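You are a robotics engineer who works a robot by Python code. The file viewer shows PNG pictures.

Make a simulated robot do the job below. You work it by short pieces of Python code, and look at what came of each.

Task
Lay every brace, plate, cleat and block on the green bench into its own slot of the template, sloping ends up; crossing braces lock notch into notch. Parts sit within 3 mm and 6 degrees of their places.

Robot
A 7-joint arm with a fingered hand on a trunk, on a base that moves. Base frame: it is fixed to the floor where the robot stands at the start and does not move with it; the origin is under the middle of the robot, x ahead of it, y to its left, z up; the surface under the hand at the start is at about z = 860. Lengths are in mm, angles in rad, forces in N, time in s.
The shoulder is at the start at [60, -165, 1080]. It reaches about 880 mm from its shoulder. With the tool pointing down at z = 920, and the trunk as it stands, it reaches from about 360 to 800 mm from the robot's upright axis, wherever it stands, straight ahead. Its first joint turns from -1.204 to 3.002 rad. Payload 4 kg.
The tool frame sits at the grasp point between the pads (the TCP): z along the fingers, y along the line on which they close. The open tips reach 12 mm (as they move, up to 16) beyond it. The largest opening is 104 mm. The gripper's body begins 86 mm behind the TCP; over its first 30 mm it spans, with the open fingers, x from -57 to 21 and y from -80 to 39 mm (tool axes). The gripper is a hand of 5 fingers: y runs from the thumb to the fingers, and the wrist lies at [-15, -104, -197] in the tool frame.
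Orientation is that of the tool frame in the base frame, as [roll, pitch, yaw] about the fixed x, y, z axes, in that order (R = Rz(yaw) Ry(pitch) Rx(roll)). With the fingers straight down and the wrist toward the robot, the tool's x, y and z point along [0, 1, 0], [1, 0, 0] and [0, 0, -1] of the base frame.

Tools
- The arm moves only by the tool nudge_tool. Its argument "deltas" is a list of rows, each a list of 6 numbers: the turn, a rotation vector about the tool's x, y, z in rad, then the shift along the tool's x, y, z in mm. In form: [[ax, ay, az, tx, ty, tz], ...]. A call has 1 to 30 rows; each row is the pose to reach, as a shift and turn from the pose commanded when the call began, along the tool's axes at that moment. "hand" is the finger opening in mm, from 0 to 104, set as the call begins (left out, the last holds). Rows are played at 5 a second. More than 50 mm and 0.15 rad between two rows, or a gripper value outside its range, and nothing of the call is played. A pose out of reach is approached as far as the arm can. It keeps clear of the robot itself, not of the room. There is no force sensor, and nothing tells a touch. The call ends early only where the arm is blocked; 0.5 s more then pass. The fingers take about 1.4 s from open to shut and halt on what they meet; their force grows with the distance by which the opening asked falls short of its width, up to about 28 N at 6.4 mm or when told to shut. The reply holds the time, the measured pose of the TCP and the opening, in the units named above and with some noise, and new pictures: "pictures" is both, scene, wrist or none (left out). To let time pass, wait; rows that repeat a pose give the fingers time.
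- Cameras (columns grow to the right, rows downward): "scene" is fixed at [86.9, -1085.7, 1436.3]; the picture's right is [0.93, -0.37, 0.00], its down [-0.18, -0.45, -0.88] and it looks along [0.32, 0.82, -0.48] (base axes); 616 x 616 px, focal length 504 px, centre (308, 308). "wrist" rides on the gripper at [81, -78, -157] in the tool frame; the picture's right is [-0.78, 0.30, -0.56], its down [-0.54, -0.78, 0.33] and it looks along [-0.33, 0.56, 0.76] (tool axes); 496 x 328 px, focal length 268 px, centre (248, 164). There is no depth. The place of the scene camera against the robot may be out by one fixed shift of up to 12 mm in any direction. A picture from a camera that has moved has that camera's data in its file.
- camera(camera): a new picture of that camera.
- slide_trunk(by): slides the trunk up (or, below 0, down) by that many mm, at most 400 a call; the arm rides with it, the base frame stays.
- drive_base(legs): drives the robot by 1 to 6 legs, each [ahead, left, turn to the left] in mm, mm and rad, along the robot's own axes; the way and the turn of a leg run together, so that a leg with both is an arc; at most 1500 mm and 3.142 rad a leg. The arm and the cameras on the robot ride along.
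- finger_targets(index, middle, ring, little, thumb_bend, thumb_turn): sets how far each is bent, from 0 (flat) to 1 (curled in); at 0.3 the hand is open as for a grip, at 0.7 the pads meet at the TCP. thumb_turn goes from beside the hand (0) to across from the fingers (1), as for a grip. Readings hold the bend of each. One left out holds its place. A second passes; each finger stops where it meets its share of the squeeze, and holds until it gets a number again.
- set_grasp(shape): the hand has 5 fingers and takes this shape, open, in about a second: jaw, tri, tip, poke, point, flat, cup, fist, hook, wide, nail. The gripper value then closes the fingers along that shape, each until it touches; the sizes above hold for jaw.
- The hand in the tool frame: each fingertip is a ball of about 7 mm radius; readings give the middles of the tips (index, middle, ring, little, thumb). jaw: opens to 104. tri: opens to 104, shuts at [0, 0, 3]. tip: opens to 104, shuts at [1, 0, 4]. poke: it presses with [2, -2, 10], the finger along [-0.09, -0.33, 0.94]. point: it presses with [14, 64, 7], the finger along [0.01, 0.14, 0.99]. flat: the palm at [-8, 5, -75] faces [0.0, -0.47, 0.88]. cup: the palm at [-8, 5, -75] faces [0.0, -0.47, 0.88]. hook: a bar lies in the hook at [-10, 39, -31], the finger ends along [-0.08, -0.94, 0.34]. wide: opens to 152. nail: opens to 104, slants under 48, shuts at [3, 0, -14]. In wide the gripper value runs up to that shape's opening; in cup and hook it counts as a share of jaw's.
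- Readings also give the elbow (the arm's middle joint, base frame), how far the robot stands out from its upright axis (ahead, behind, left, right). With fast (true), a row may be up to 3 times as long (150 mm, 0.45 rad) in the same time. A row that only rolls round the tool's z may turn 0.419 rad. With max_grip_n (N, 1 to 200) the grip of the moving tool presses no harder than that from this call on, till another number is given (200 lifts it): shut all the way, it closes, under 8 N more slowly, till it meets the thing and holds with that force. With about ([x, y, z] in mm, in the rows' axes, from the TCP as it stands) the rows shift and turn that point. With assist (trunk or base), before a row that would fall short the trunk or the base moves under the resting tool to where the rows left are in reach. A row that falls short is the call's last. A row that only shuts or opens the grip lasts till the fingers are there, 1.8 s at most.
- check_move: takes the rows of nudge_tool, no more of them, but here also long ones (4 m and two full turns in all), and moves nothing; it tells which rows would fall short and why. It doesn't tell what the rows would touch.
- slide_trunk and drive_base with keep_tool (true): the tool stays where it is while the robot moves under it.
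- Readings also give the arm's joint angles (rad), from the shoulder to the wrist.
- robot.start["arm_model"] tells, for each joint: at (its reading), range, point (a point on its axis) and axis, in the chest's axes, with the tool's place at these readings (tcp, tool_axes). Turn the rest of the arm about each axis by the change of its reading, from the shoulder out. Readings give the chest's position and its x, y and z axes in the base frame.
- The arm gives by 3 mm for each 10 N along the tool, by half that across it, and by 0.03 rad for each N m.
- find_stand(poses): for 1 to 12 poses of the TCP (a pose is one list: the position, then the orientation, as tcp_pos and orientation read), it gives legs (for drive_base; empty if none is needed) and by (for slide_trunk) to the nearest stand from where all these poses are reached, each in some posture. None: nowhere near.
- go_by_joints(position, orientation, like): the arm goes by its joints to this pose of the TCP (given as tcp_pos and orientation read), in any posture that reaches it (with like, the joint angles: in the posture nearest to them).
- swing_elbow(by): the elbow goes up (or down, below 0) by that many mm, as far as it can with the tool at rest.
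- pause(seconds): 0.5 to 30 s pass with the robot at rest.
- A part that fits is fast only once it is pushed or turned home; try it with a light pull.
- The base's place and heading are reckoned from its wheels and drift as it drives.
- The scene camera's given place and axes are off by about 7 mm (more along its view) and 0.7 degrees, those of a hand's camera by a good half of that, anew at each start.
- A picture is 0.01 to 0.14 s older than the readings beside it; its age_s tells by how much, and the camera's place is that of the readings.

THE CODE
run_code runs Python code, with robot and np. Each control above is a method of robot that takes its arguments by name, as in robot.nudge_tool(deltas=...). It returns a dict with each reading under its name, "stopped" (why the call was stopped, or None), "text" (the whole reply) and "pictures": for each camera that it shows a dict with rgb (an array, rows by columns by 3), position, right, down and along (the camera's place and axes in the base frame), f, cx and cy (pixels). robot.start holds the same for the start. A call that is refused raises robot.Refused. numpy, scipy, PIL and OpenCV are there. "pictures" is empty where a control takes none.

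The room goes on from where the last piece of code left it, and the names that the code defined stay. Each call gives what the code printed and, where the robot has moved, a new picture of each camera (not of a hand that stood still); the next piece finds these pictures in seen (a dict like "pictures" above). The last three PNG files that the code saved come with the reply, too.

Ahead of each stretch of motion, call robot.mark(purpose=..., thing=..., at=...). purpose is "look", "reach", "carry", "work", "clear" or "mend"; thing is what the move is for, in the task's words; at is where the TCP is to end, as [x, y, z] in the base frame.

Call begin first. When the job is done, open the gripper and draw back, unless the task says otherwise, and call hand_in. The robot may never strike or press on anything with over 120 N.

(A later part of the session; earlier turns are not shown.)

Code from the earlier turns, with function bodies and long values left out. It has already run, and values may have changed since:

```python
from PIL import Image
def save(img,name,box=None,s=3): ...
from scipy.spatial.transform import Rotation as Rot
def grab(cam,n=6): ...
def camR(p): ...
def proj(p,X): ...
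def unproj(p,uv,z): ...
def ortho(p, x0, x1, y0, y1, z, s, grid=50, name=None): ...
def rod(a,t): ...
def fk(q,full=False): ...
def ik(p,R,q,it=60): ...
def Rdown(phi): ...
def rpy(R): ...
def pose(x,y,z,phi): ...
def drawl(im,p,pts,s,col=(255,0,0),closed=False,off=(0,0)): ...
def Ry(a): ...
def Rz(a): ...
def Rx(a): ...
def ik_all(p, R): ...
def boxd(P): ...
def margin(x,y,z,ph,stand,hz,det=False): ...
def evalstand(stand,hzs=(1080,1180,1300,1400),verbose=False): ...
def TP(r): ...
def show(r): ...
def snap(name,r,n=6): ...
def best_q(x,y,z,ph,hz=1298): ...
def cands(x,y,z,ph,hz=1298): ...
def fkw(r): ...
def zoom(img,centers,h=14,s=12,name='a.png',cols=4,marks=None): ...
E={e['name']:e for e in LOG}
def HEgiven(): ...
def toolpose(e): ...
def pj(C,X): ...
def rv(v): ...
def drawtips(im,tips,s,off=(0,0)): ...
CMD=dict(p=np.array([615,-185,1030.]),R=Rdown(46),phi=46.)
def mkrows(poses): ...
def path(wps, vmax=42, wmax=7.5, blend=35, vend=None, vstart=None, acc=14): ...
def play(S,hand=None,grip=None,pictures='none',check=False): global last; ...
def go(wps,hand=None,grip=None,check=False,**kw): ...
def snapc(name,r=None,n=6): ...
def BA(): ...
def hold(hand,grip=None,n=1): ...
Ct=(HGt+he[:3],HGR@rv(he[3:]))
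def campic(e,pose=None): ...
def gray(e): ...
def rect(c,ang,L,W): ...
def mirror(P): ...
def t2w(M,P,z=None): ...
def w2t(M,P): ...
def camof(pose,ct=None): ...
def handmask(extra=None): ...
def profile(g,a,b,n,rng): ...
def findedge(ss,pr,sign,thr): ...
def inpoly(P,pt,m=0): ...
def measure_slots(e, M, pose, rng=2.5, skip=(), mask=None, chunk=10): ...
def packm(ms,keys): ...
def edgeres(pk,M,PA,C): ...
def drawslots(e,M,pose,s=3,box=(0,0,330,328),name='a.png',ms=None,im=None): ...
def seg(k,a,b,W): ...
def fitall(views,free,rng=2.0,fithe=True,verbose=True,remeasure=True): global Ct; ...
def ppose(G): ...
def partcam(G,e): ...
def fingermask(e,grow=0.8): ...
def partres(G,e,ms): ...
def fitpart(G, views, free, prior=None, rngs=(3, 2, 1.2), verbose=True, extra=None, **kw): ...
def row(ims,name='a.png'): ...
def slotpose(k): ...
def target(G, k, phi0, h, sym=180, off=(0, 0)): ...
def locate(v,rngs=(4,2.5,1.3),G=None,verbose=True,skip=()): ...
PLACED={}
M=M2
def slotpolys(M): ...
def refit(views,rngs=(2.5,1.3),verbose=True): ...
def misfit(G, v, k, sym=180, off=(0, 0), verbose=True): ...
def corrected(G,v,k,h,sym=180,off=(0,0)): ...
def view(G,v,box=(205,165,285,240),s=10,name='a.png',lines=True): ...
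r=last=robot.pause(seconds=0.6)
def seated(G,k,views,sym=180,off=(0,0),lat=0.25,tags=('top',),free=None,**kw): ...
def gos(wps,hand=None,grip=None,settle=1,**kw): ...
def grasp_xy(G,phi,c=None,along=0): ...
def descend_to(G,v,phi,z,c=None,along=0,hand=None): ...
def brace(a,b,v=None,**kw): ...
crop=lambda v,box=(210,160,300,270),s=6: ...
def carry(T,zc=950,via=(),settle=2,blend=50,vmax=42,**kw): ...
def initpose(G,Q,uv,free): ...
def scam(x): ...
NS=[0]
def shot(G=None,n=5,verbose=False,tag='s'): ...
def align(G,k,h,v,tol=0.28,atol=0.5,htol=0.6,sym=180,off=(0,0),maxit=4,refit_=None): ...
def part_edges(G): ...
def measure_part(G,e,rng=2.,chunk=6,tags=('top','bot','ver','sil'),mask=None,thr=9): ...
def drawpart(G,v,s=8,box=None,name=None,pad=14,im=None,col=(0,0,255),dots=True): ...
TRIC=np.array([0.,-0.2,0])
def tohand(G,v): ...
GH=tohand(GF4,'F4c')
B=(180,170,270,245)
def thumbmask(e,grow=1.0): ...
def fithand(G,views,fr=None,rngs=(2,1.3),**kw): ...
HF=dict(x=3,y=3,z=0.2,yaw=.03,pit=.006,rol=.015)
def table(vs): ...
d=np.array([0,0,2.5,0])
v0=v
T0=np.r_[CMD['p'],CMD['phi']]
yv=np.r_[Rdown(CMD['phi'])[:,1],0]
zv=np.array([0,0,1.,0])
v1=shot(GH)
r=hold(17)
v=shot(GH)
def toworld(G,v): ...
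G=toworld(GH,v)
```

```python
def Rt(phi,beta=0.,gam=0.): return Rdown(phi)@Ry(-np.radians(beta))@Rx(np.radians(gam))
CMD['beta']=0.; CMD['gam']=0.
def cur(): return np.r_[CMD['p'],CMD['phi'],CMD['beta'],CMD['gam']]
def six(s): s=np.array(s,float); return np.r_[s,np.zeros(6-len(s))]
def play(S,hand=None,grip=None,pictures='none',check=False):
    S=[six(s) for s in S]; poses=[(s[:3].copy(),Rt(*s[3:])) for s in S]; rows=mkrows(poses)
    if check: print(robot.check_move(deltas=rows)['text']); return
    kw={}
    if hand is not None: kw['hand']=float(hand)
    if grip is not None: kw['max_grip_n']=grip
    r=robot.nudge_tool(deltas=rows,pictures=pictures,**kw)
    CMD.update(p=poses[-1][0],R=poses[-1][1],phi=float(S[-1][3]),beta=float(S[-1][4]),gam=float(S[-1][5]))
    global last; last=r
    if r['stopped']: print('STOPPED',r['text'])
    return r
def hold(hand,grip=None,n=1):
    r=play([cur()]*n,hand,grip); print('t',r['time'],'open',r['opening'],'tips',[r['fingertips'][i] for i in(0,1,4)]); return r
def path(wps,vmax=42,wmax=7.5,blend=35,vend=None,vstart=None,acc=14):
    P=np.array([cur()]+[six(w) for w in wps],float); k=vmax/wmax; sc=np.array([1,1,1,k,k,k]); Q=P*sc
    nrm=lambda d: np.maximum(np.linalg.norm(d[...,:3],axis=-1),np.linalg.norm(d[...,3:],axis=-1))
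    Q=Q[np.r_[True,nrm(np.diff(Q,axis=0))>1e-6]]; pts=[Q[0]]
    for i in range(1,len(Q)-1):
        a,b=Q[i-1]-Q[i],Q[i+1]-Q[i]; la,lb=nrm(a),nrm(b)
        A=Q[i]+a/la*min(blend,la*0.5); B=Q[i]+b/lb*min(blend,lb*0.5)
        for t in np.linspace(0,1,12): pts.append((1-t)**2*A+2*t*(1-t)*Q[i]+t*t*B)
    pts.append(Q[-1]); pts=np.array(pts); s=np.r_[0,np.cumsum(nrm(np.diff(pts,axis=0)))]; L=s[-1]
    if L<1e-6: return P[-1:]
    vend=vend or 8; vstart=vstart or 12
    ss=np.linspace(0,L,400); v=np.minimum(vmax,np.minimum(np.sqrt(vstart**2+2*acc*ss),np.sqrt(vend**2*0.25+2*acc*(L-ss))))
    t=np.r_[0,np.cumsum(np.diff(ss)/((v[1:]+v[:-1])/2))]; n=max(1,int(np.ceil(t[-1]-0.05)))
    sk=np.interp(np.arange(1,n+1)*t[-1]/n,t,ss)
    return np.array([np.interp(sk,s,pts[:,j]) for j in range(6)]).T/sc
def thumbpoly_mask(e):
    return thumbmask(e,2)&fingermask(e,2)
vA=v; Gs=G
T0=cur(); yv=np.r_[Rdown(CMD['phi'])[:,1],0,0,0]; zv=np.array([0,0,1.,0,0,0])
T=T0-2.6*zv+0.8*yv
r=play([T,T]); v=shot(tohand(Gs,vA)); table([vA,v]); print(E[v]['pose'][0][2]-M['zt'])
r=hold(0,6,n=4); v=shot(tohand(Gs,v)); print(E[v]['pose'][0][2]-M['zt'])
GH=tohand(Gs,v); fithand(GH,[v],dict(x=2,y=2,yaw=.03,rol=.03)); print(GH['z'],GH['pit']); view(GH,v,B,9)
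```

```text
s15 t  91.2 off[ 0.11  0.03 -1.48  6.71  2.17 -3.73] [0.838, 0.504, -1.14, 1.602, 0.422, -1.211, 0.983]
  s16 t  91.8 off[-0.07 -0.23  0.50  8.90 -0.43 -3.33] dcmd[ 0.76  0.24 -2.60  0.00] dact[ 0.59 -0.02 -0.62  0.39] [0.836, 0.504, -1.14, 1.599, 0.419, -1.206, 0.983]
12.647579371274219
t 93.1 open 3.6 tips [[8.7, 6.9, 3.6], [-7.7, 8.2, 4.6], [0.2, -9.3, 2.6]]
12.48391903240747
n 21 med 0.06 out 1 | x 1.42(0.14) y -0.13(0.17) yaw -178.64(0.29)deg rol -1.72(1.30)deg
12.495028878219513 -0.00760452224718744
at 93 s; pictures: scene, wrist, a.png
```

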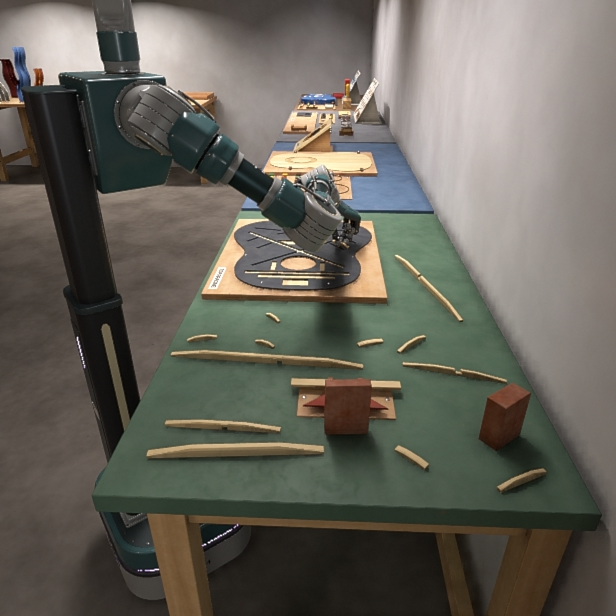

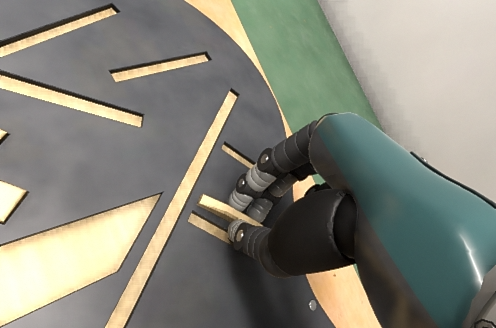

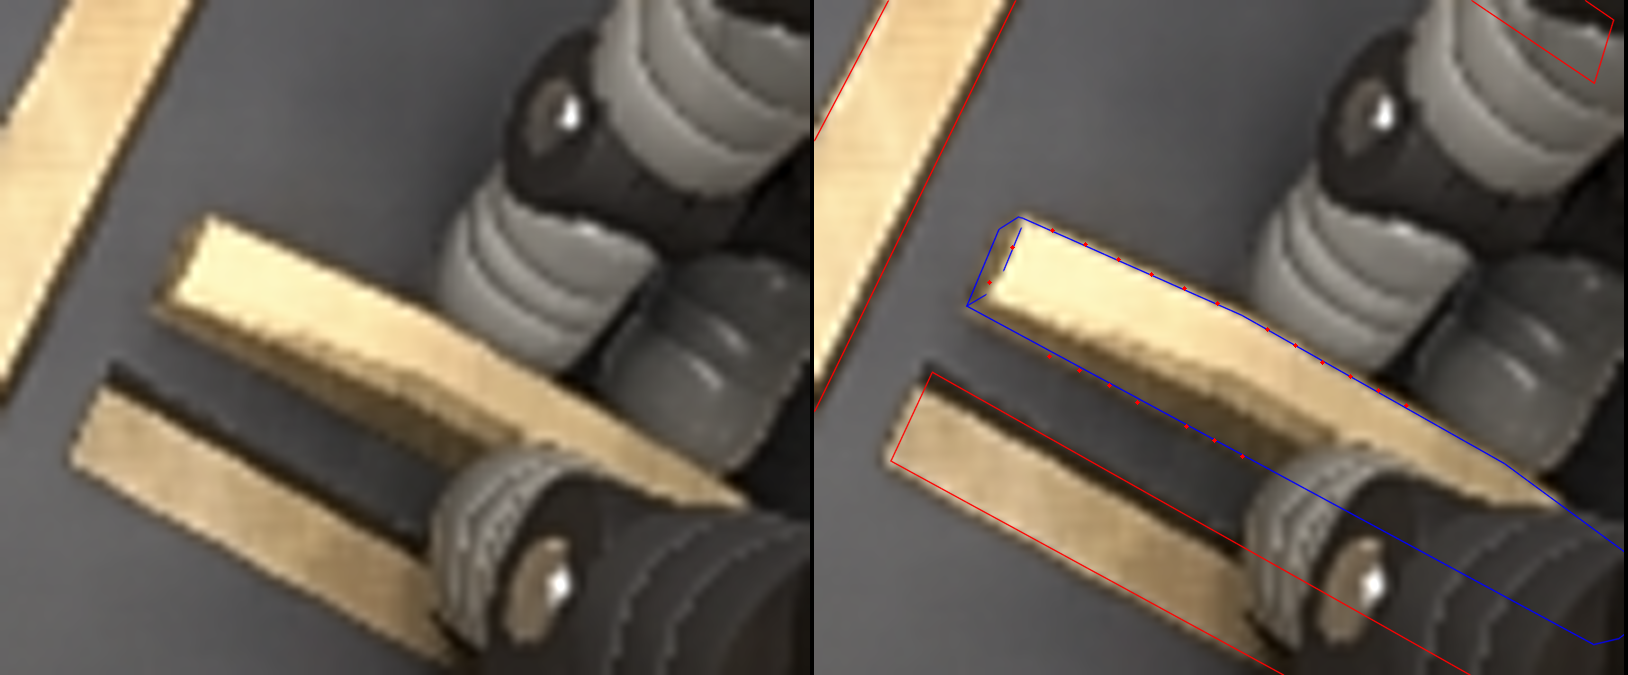

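```python
TV=['W10','W2','W1n','W3','W4','W11','W12','C2g','C3e','s6','s14','s15']; refit(TV,(1.5,),verbose=False)
for k in ('FR1','FR2','FR3','X1'): print(k,[round(float(M[k+s]),2) for s in 'uvLW'],round(np.degrees(M[k+'a']),2))
print(Ct[0],M['zt'],M['t'],M['b0'],M['b1'])
locate(v,G=GH); GH['z']=E[v]['pose'][0][2]-M['zt']; GH['pit']=-0.0076; fithand(GH,[v],dict(x=2,y=2,yaw=.03,rol=.03))
def ends(G,pose,k,verbose=True):
    # the two ends of the underside against slot k: gap to the slot's end, across (toward tool y), height over the template's top
    p,R=ppose(G)
    if G.get('hand'): p=pose[0]+pose[1]@p; R=pose[1]@R
    c,ang=slotpose(k); a=Rz(np.radians(ang))[:,0]; a=a*np.sign(a@pose[1][:,0]); b=np.array([a[1],-a[0],0]); ax=R[:,0]*np.sign(R[:,0]@a)
    P=slotpolys(M)[k]; Ls=np.linalg.norm(P[1]-P[0]); e1=p+ax*G['L']/2-c; e2=p-ax*G['L']/2-c
    o=dict(gap=Ls/2-e1@a,y=e1@b,h=e1[2],gap2=Ls/2+e2@a,y2=e2@b,h2=e2[2],turn=np.degrees(np.arctan2(-(ax@b),ax@a)),tip=e1+c,a=a,b=b,roll=np.degrees(np.arcsin(R[:,2]@b)))
    if verbose: print(k,'lead gap %.2f y %.2f h %.2f | tail gap %.2f y %.2f h %.2f | turn %.2f roll %.1f'%(o['gap'],o['y'],o['h'],o['gap2'],o['y2'],o['h2'],o['turn'],o['roll']))
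    return o
def aim(G,v,k,gap,h,beta=None,y=0.,turn=True,phi0=None,verbose=False):
    # command that brings the leading lower edge to (gap,y,h), keeping the arm's present offset from its command
    if v is not None: pose=E[v]['pose']; cp,cR=E[v]['cmd']; dp=pose[0]-cp; dR=pose[1]@cR.T
    else: dp=np.zeros(3); dR=np.eye(3)
    T=cur()
    if beta is not None: T[4]=beta
    if phi0 is not None: T[3]=phi0
    for i in range(3):
        o=ends(G,(T[:3]+dp,dR@Rt(*T[3:])),k,False)
        if turn: T[3]-=o['turn']; o=ends(G,(T[:3]+dp,dR@Rt(*T[3:])),k,False)
        T[:3]+=o['a']*(o['gap']-gap)+o['b']*(y-o['y'])+[0,0,h-o['h']]
    return T
ends(GH,E[v]['pose'],'FR2')
T=aim(GH,v,'FR2',1.3,1.0,7.); T[2]+=0.8; print(T-cur())
robot.mark(purpose='carry',thing='finger brace',at=list(map(float,T[:3])))
T0=cur(); zv=np.array([0,0,1.,0,0,0])
r=play([T0+3*zv,T0+0.35*(T-T0)+5*zv,T0+0.8*(T-T0)+5*zv,T+4*zv,T+1.5*zv,T,T,T]); print(r['opening'])
v=shot(GH); HT=dict(x=1,y=1,yaw=.02,rol=.02); fithand(GH,[v],HT); ends(GH,E[v]['pose'],'FR2'); view(GH,v,B,9)
```

```text
FR1 [149.4, 84.59, 46.45, 7.56] -48.83
FR2 [107.11, 37.18, 62.68, 7.57] -49.04
FR3 [115.12, 175.04, 87.92, 8.67] 11.8
X1 [22.9, 19.67, 390.46, 9.14] 41.0
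[  81.62870509  -74.33470212 -152.46088856] 884.900186795275 4.4329978978675015 -0.1582952610389134 -0.2570255991485514
s17 n 242 med 0.05 out 1 vs readings [ 0.1 -0.2 -0.3] [-0.2  0.7  0.1] sd [0.05 0.02 0.1 ] | vs cmd [ 0.04 -0.18  0.67] [ 6.8 -0.1 -3.7]
n 22 med 0.05 out 1 | x 1.44(0.14) y -0.16(0.17) yaw -178.68(0.30)deg rol -2.79(1.29)deg
FR2 lead gap 0.56 y 12.86 h -0.03 | tail gap 0.44 y 14.48 h 0.05 | turn 1.51 roll 2.7
[-13.37894879  -2.99331886   5.67464989  -1.50256843   7.           0.        ]
3.0
n 23 med 0.14 out 1 | x 0.35(0.13) y -0.89(0.14) yaw -177.23(0.29)deg rol -4.00(0.95)deg
FR2 lead gap 1.70 y -2.03 h 1.02 | tail gap -0.20 y -0.35 h 8.87 | turn 1.57 roll 4.3
at 95 s; pictures: scene, wrist, a.png
```

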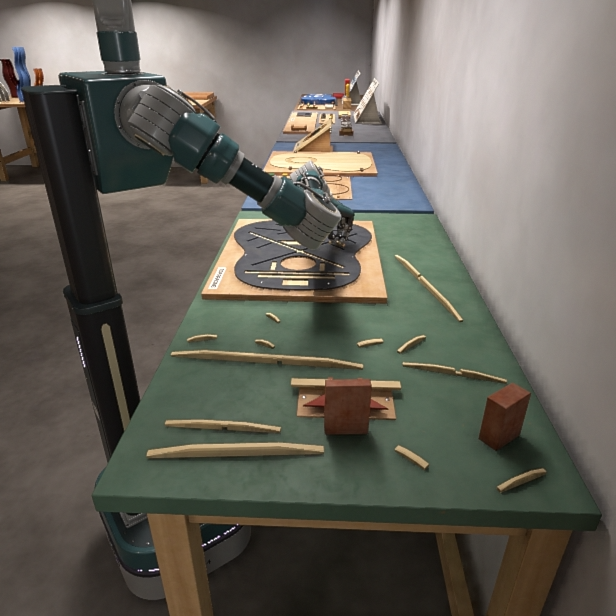

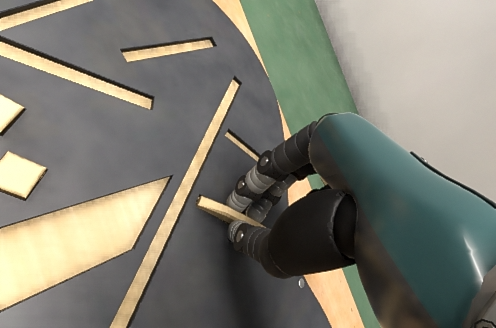

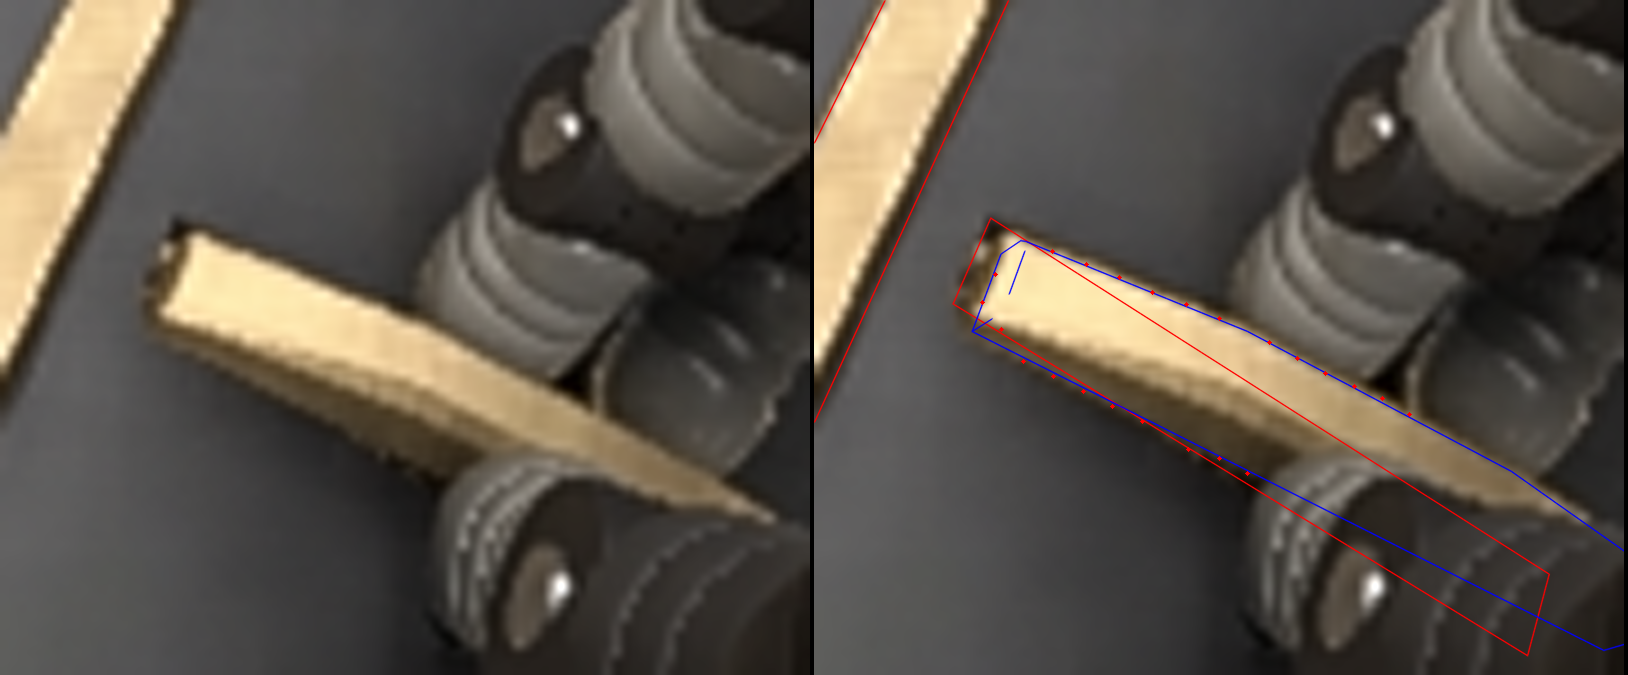

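```python
src=open('lib4.py').read().replace("sg=1 if (tag in('top','sil') and v1!=v2 and nf[2]>0.1 and not G.get('dark')) else 0","sg=1 if (tag in('top','sil') and (v1!=v2 or 'he' in G) and nf[2]>0.1 and not G.get('dark')) else 0")
exec(src); open('lib4.py','w').write(src)
def fithand(G,views,fr=None,rngs=(1.3,),first=(4,2),**kw):
    fr=fr or HF; m=thumbmask(E[views[-1]]); p0={k:G.get(k,0.) for k in fr}; p0.update(kw.pop('prior',{}) or {})
    if first: fitpart(G,views,{k:s for k,s in fr.items() if k in('x','y','yaw')},prior=p0,rngs=first,chunk=4,thr=6,mask=m,tags=('top','sil'),verbose=False)
    return fitpart(G,views,fr,prior=p0,rngs=rngs,chunk=4,thr=6,mask=m,**kw)
GH.update(x=1.8,rol=-0.03); fithand(GH,[v],dict(x=2,y=2,yaw=.03,rol=.03)); ends(GH,E[v]['pose'],'FR2'); print(r['fingertips']); view(GH,v,B,9)
```

```text
n 23 med 0.11 out 1 | x 1.78(0.14) y -0.89(0.15) yaw -176.68(0.26)deg rol -3.93(1.17)deg
FR2 lead gap 0.28 y -2.30 h 0.85 | tail gap 1.24 y -0.03 h 8.69 | turn 2.12 roll 4.3
[[8.7, 6.9, 3.6], [-8.2, 7.8, 3.8], [-24.5, -5.2, -64.8], [-36.9, -4.8, -70.5], [-0.1, -10.9, 2.7]]
at 95 s; pictures: a.png
```

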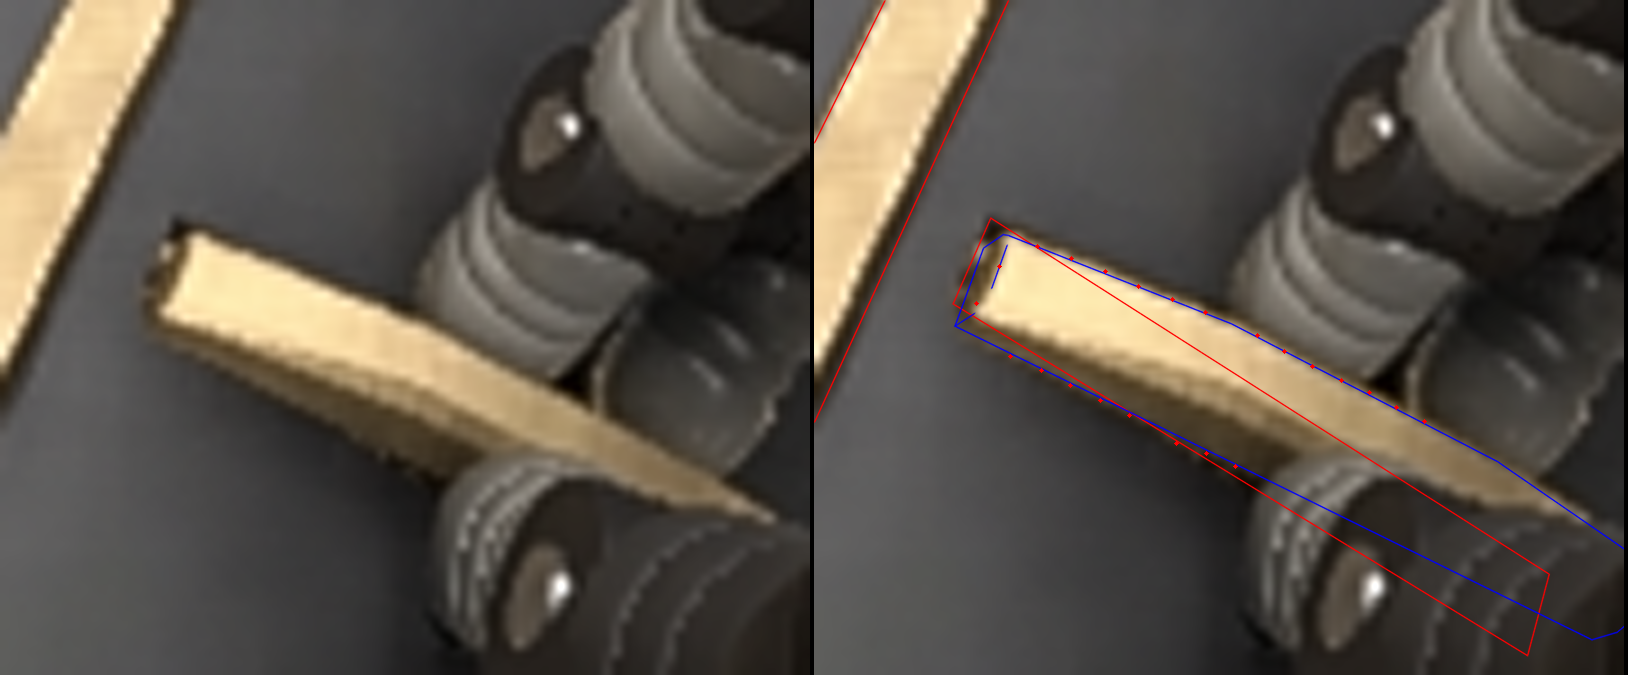

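```python
def step(T,lift=0.,n=3):
    T0=cur(); S=([(T0+T)/2+lift*zv,T+lift*zv] if lift else [])+[T]*n
    return play(S)
T=aim(GH,v,'FR2',1.2,1.2); r=step(T,1.0); print(r['opening'])
v0=v; v=shot(GH); table([v0,v]); fithand(GH,[v],dict(x=1,y=1,yaw=.02,rol=.02),first=(2,)); ends(GH,E[v]['pose'],'FR2'); view(GH,v,B,9)
```

```text
3.0
  s18 t  94.9 off[-0.53  0.43 -0.12  0.86  3.93 -2.80] [0.855, 0.464, -1.185, 1.635, 0.339, -1.367, 1.009]
  s19 t  96.0 off[-0.09  0.53 -0.84 -0.69  0.51 -1.29] dcmd[  1.39  -0.59   0.36 -37.01] dact[  1.83  -0.50  -0.37 -35.50] [0.853, 0.454, -1.182, 1.625, 0.323, -1.388, 1.035]
n 23 med 0.11 out 1 | x 1.79(0.14) y -1.05(0.11) yaw -176.71(0.25)deg rol -5.22(0.88)deg
FR2 lead gap 1.26 y 0.31 h 0.40 | tail gap 0.23 y 0.34 h 8.40 | turn 0.03 roll 5.7
at 96 s; pictures: scene, wrist, a.png
```

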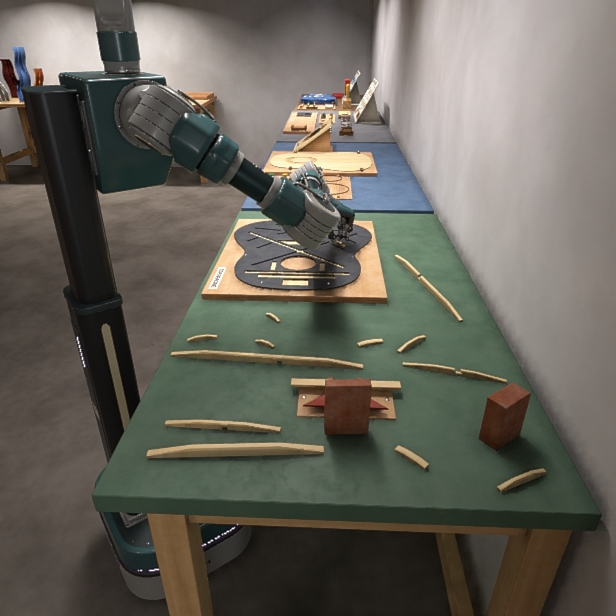

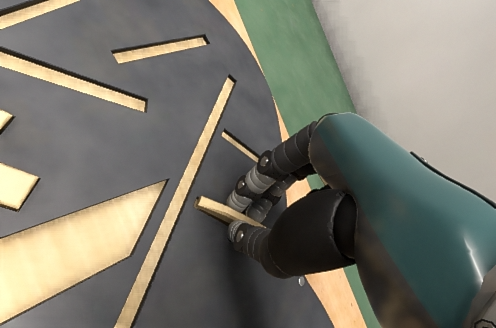

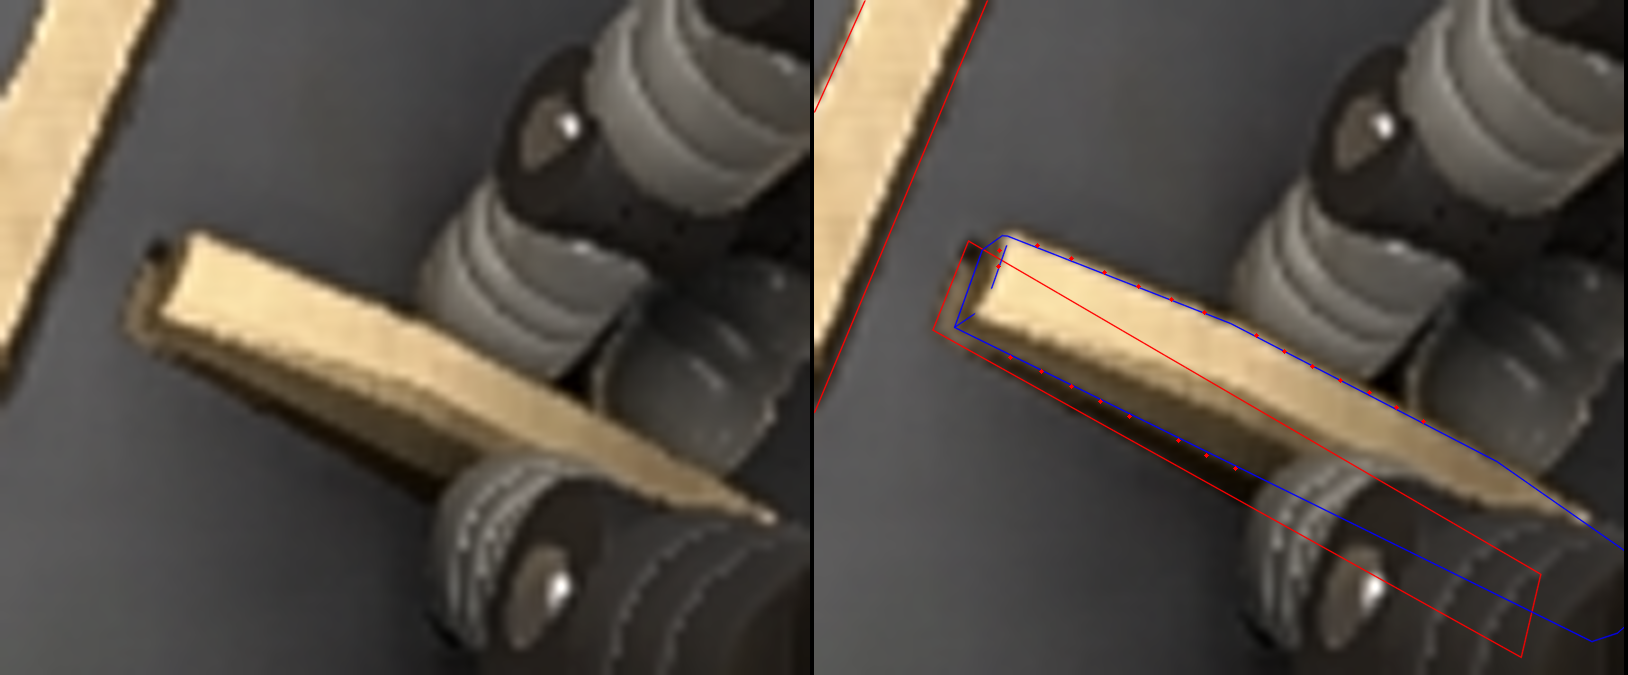

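```python
T=aim(GH,v,'FR2',1.0,-2.0,turn=False); T0=cur()
r=play([T+1.5*zv,T+0.6*zv,T,T]); print(r['opening'])
v0=v; v=shot(GH); table([v0,v]); fithand(GH,[v],dict(x=1,y=1,yaw=.02),first=(2,),tags=('top','sil')); ends(GH,E[v]['pose'],'FR2'); view(GH,v,B,9)
```

```text
3.0
  s19 t  96.0 off[-0.09  0.53 -0.84 -0.69  0.51 -1.29] [0.853, 0.454, -1.182, 1.625, 0.323, -1.388, 1.035]
  s20 t  97.0 off[ 0.57  0.06 -0.88 -1.31  0.07 -0.65] dcmd[-0.37  0.16 -2.40  0.00] dact[ 0.29 -0.30 -2.44  0.64] [0.85, 0.452, -1.183, 1.62, 0.319, -1.382, 1.035]
n 14 med 0.07 out 0 | x 1.80(0.14) y -1.07(0.07) yaw -176.70(0.24)deg
FR2 lead gap 1.64 y 0.46 h -2.06 | tail gap -0.14 y 0.54 h 5.98 | turn 0.08 roll 5.6
at 97 s; pictures: scene, wrist, a.png
```

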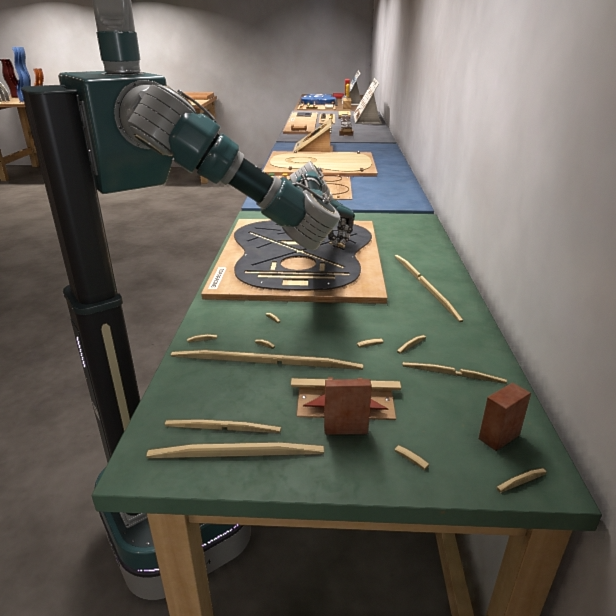

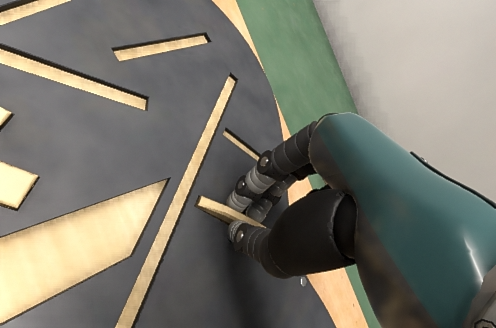

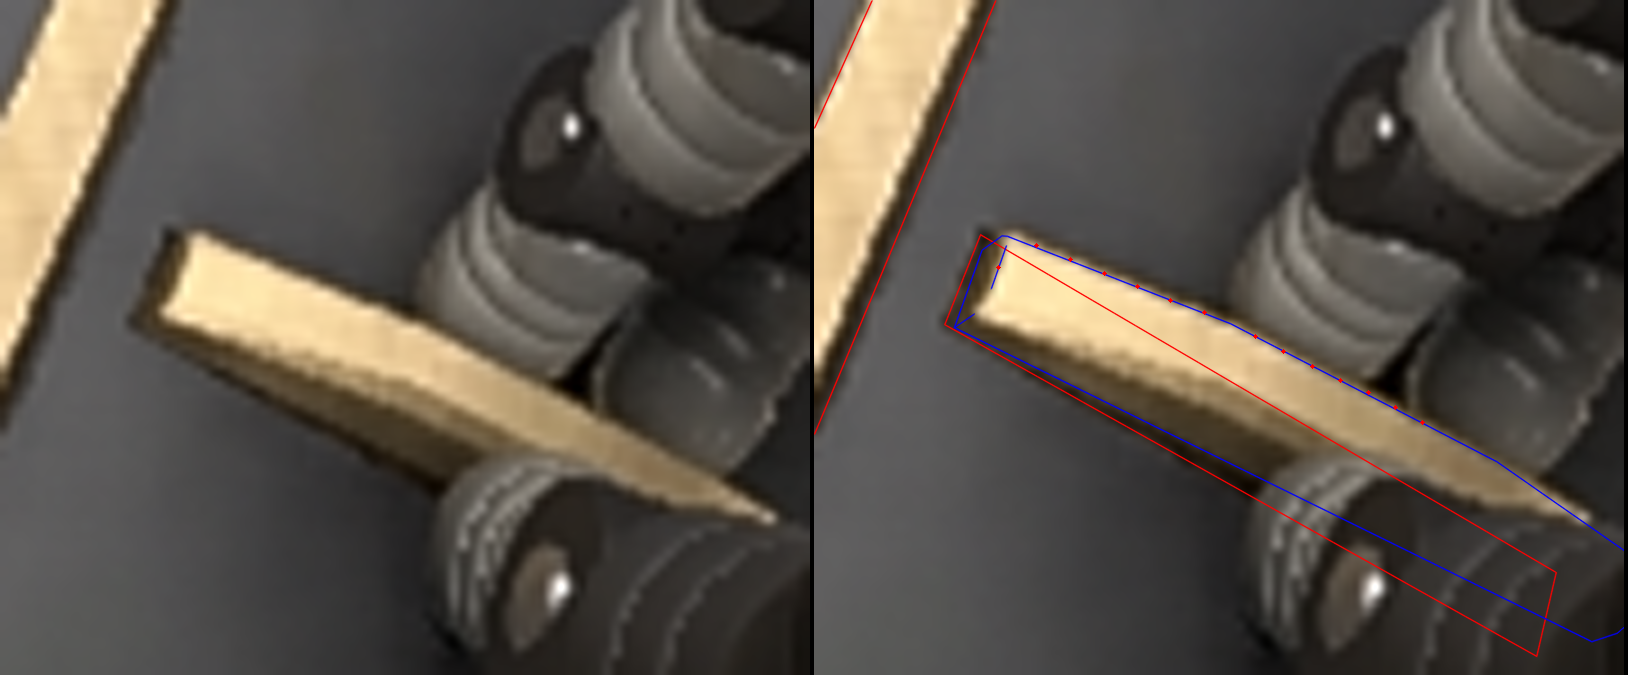

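```python
T=aim(GH,v,'FR2',0.45,-2.4,y=0.2,turn=False)
r=play([T,T,T]); v0=v; v=shot(GH); table([v0,v]); fithand(GH,[v],dict(x=1,y=1,yaw=.02),first=(2,),tags=('top','sil')); o=ends(GH,E[v]['pose'],'FR2')
if o['gap']<0.8 and abs(o['y2'])<0.8:
    robot.mark(purpose='clear',thing='finger brace',at=list(map(float,CMD['p'])))
    r=hold(15); v=shot(GH)
    H=seated(GH,'FR2',[v],tags=('top','sil'),chunk=4,mask=thumbmask(E[v])); view(H,v,(180,175,285,255),8)
else: view(GH,v,B,9)
```

```text
s20 t  97.0 off[ 0.57  0.06 -0.88 -1.31  0.07 -0.65] [0.85, 0.452, -1.183, 1.62, 0.319, -1.382, 1.035]
  s21 t  97.8 off[ 1.22 -0.17 -0.76 -1.01 -0.37 -1.13] dcmd[-0.59  1.07 -0.34  0.00] dact[ 0.06  0.83 -0.21 -0.48] [0.85, 0.45, -1.183, 1.618, 0.318, -1.382, 1.035]
n 14 med 0.06 out 0 | x 1.77(0.14) y -1.15(0.07) yaw -176.33(0.23)deg
FR2 lead gap 0.88 y 0.50 h -2.27 | tail gap 0.62 y 0.94 h 5.77 | turn 0.41 roll 5.6
at 98 s; pictures: scene, wrist, a.png
```

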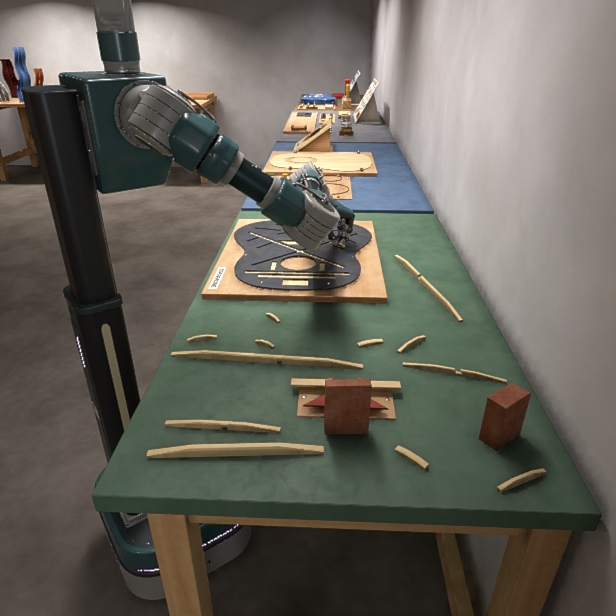

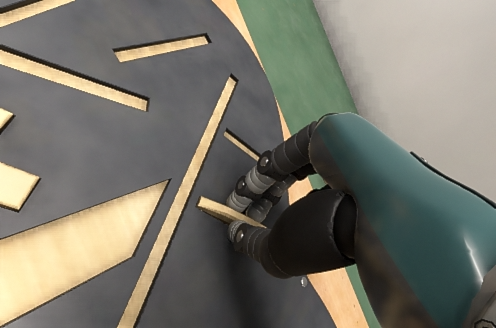

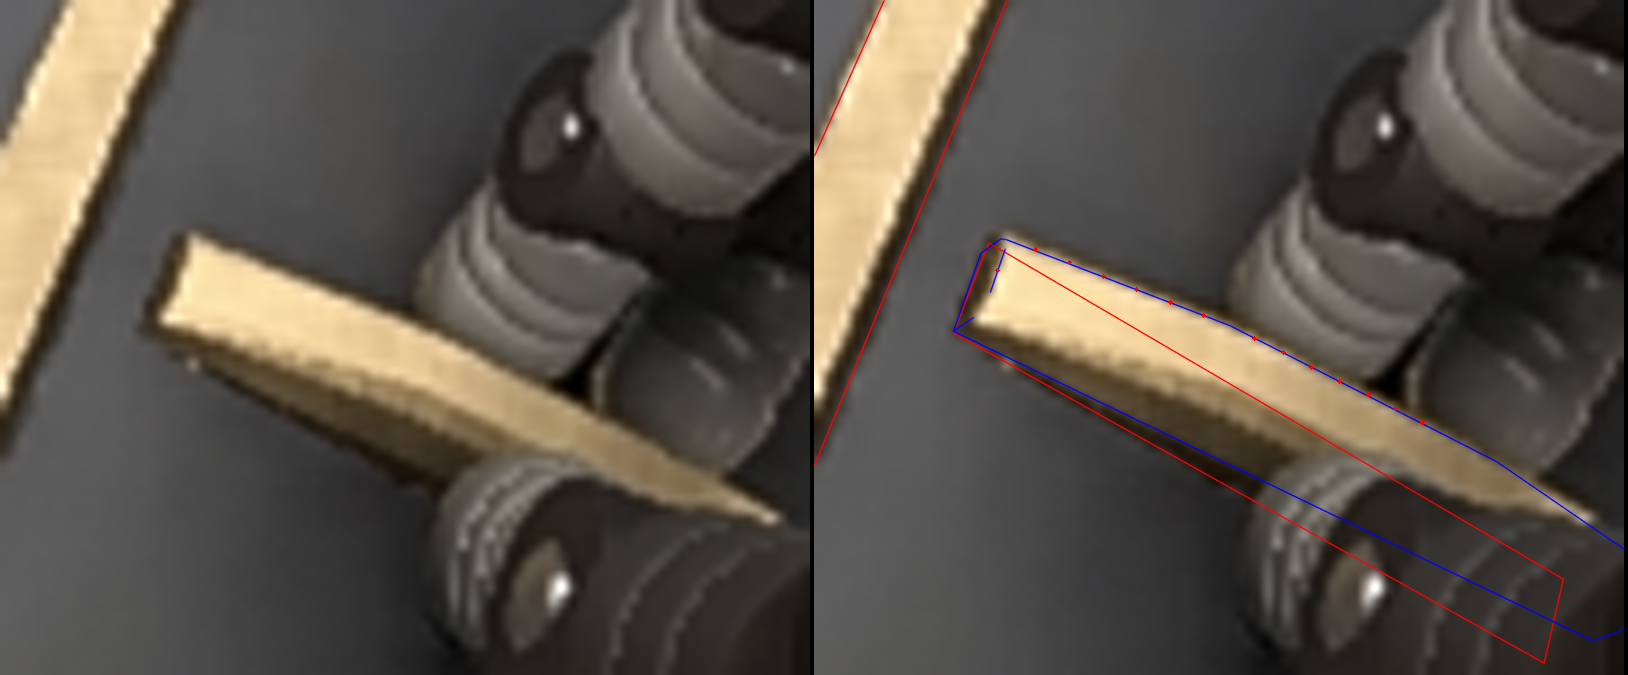

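```python
T=cur(); T[:3]+=o['a']*0.45-o['b']*0.6
r=play([T,T,T]); v0=v; v=shot(GH); table([v0,v]); fithand(GH,[v],dict(x=1,y=1,yaw=.02),first=(2,),tags=('top','sil')); o=ends(GH,E[v]['pose'],'FR2')
if o['gap']<0.9 and abs(o['y2'])<0.7:
    robot.mark(purpose='clear',thing='finger brace',at=list(map(float,CMD['p'])))
    r=hold(15); v=shot(GH)
    H=seated(GH,'FR2',[v],tags=('top','sil'),chunk=4,mask=thumbmask(E[v])); view(H,v,(180,175,285,255),8)
else: view(GH,v,B,9)
```

```text
s21 t  97.8 off[ 1.22 -0.17 -0.76 -1.01 -0.37 -1.13] [0.85, 0.45, -1.183, 1.618, 0.318, -1.382, 1.035]
  s22 t  98.5 off[ 0.40 -0.19 -0.23 -1.41 -0.32 -1.45] dcmd[-0.71  0.26  0.00  0.00] dact[-1.53  0.24  0.52 -0.32] [0.85, 0.45, -1.183, 1.623, 0.316, -1.388, 1.038]
n 13 med 0.05 out 0 | x 1.61(0.14) y -0.64(0.08) yaw -177.61(0.26)deg
FR2 lead gap 0.40 y 0.30 h -1.74 | tail gap 1.11 y -0.65 h 6.32 | turn -0.89 roll 5.6
t 100.0 open 13.6 tips [[9.5, 14.9, 4.7], [-8.7, 14.1, 3.9], [0.6, -15.8, 3.1]]
n 18 med 0.08 out 0 | x 674.60(0.23) y 173.73(0.21) z 882.13(0.49) yaw -73.20(0.39)deg pit -0.35(0.78)deg rol -0.78(1.37)deg
FR2 off along -0.09 across 0.13 height -2.77 turn -0.13 deg; pitch 0.35 roll -0.78 world [ 0.1   0.12 -2.77]
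at 100 s; pictures: scene, wrist, a.png
```

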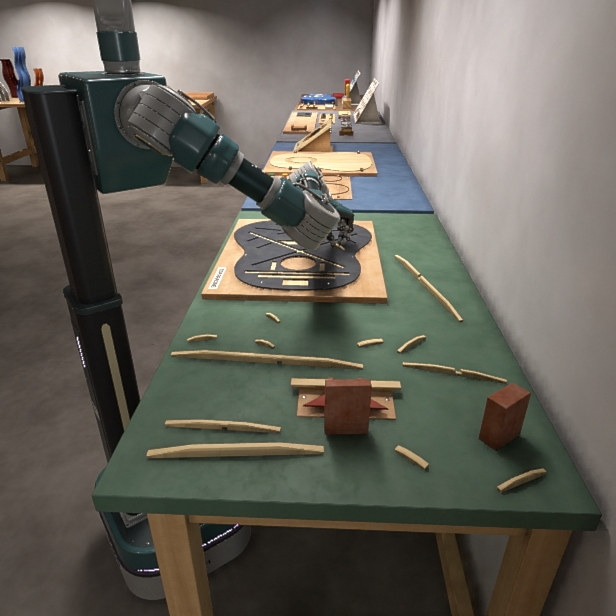

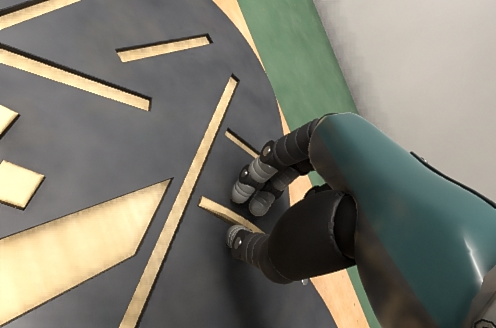

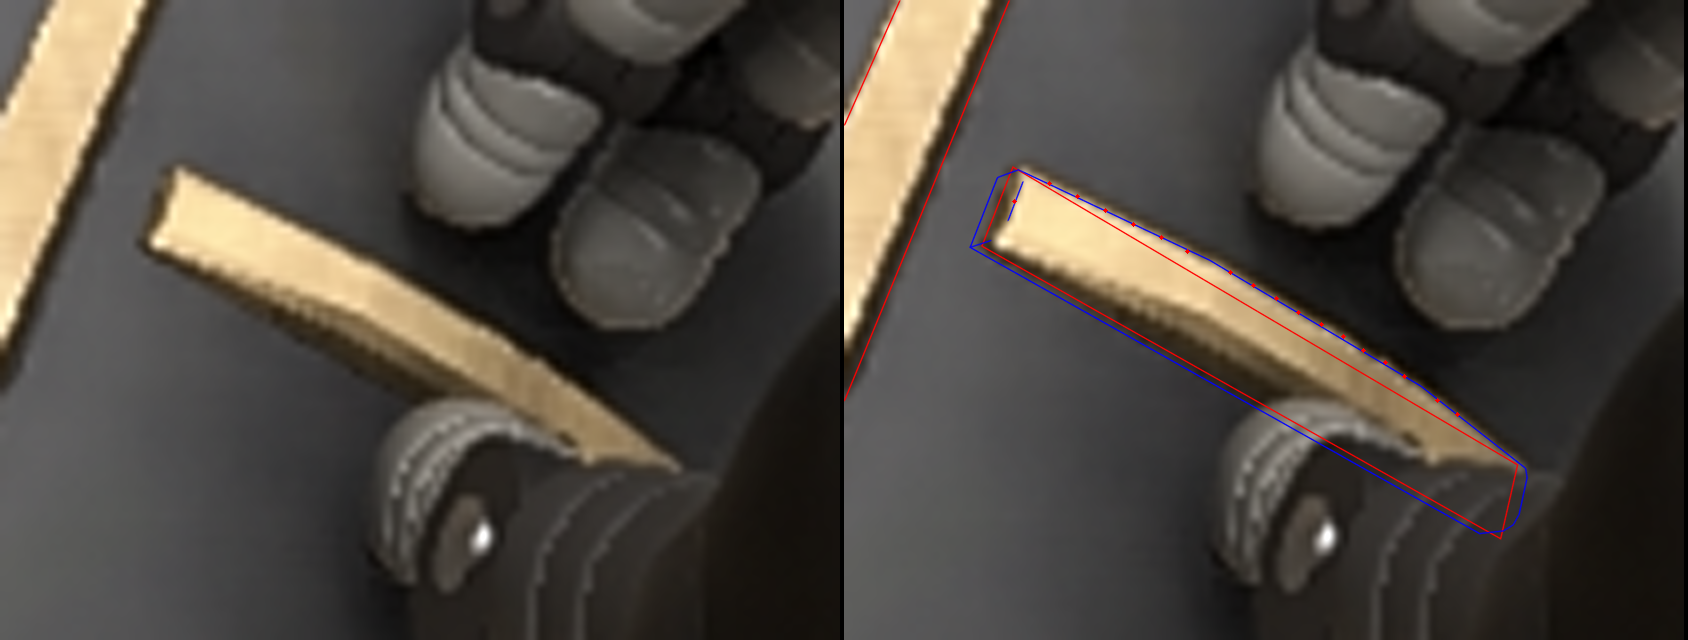

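```python
PLACED['FR2']=H
FB=dict(W=6.8,H=9.5,he=5.)
GF2=brace((316,-204),(342,-239),r0=13.5,**FB); GF2['L']=46.
def reach(G,phi,thing,zc=945,zh=900,hand=20,via=(),c=TRIC,along=0,check=False,name=None):
    gx,gy=grasp_xy(G,phi,c,along); p=CMD['p']
    wp=[(p[0],p[1],zc,CMD['phi'])]+list(via)+[(gx,gy,zc,phi),(gx,gy,zh,phi)]
    if check: return go(wp,check=True,blend=45,vmax=48,acc=16)
    robot.mark(purpose='reach',thing=thing,at=[float(gx),float(gy),float(zh-28)])
    r=gos(wp,hand=hand,blend=45,vmax=48,acc=16,vstart=8)
    NS[0]+=1; v='h'+str(NS[0]); e=snapc(v); e['pose']=toolpose(e); print('offset',np.round(e['pose'][0]-CMD['p'],1)); return v
phi=np.degrees(GF2['yaw'])+90; print(phi)
reach(GF2,phi,'finger brace',check=True)
```

```text
36.6070748126075
would fall short: row 10 (row 10: joint 4 at its end (1 is at the shoulder); short by 36.0 mm and 0.017 rad; another posture of the arm reaches the last pose; with assist the robot looks for a place from which the rows are in reach)
fingertips at the last pose, as now bent (base frame): [[336.0, -205.0, 895.0], [346.0, -221.0, 896.0], [339.0, -245.0, 961.0], [347.0, -255.0, 967.0], [317.0, -231.0, 897.0]]
at 100 s; pictures: scene, wrist
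```

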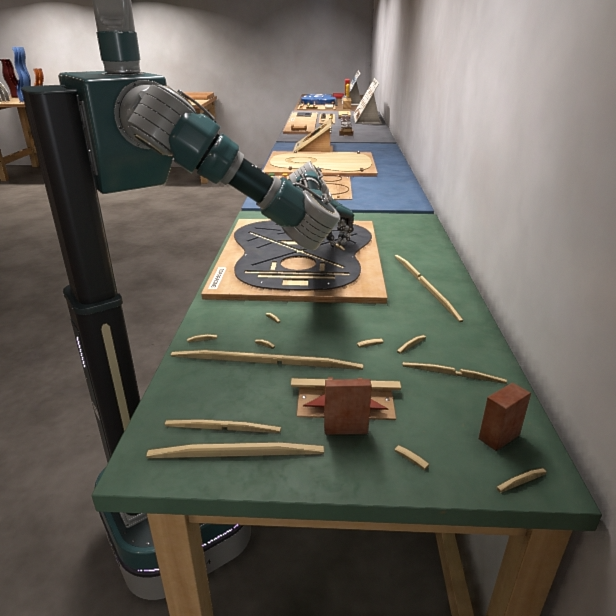

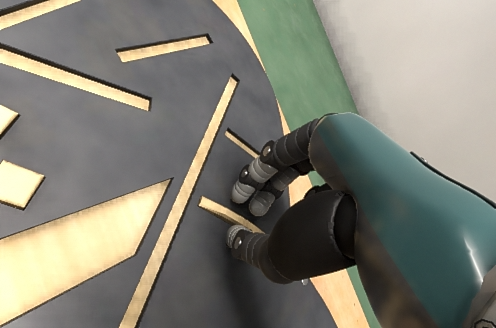

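```python
gx,gy=grasp_xy(GF2,phi,TRIC); robot.mark(purpose='reach',thing='finger brace',at=[float(gx),float(gy),872.])
z0=last['trunk travel left (down, up)'][1]; r=last=robot.slide_trunk(by=110); show(r); print(z0,r['trunk travel left (down, up)'])
CMD['p']=CMD['p']+[0,0,110]
def reach(G,phi,thing,zc=945,zh=900,hand=20,via=(),c=TRIC,along=0,check=False,lift=True):
    gx,gy=grasp_xy(G,phi,c,along); p=CMD['p']
    wp=([(p[0],p[1],zc,CMD['phi'])] if lift else [])+list(via)+[(gx,gy,zc,phi),(gx,gy,zh,phi)]
    if check: return go(wp,check=True,blend=45,vmax=48,acc=16)
    robot.mark(purpose='reach',thing=thing,at=[float(gx),float(gy),float(zh-28)])
    r=gos(wp,hand=hand,blend=45,vmax=48,acc=16,vstart=8)
    NS[0]+=1; v='h'+str(NS[0]); e=snapc(v); e['pose']=toolpose(e); print('offset',np.round(e['pose'][0]-CMD['p'],1)); return v
reach(GF2,phi,'finger brace',zc=935,check=True,lift=False,via=[(480,-160,960,30)])
```

```text
t 101.9 tcp [ 673.7  174.9 1009.1] phi 13.74 z-ax [ 0.027 -0.121 -0.992] open 15.8 stopped None
  q [0.859, 0.454, -1.196, 1.627, 0.325, -1.388, 1.047] elbow [464.6, -139.8, 1206.4] chest [99.0, 70.4, 1405.0]
117.0 [-903.0, 7.0]
every row is in reach
fingertips at the last pose, as now bent (base frame): [[335.0, -206.0, 896.0], [346.0, -220.0, 896.0], [339.0, -246.0, 956.0], [345.0, -255.0, 962.0], [318.0, -230.0, 897.0]]
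at 102 s; pictures: scene, wrist
```

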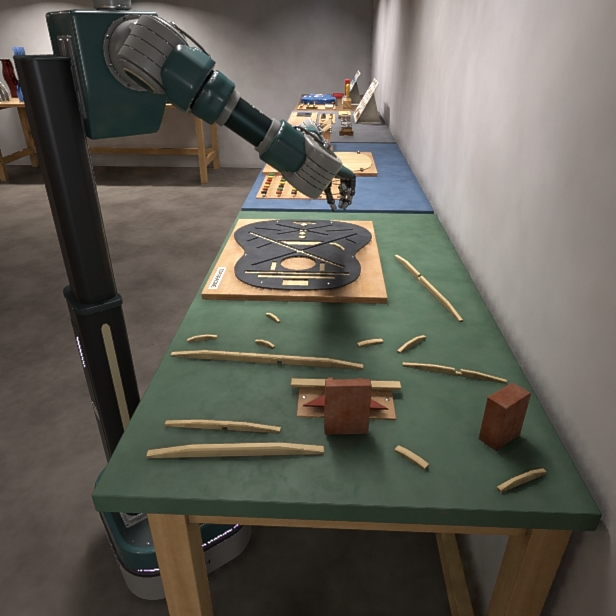

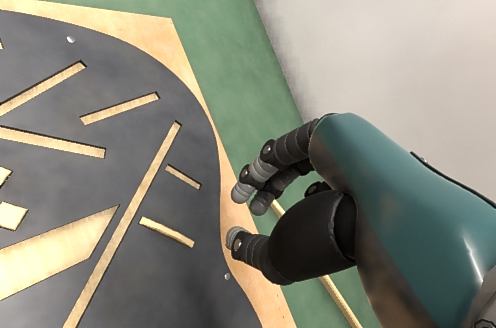

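```python
vT=shot(verbose=True); TV.append(vT)
v=reach(GF2,phi,'finger brace',zc=935,lift=False,via=[(480,-160,960,30)])
def fitbench(G,v,fr=None,rngs=(6,4,2,1.3),tags=('top','sil'),**kw):
    return fitpart(G,[v],fr or dict(x=6,y=6,yaw=.1),rngs=rngs,chunk=4,thr=6,tags=tags,mask=thumbmask(E[v])&fingermask(E[v]),**kw)
fitbench(GF2,v); drawpart(GF2,v,7,(170,160,290,270),name='a.png');
```

```text
s24 n 147 med 0.05 out 0 vs readings [ 1.  -0.3 -0.4] [-0.2  0.3 -1.8] sd [0.11 0.13 0.15] | vs cmd [ 0.1   0.34 -1.04] [-2.1  1.2 -0.9]
t 105.9 tcp [ 330.7 -221.3  901.2] phi 36.51 z-ax [ 0.003  0.001 -1.   ] open 21.0 stopped None
  q [0.059, 1.604, -1.609, 2.028, -1.339, -0.592, 2.393] elbow [275.5, -403.1, 1401.2] chest [96.9, 67.1, 1408.0]
offset [ 1.3 -0.1  1.3]
n 11 med 0.03 out 0 | x 329.80(0.12) y -221.20(0.13) yaw -51.07(0.36)deg
at 106 s; pictures: scene, wrist, a.png
```

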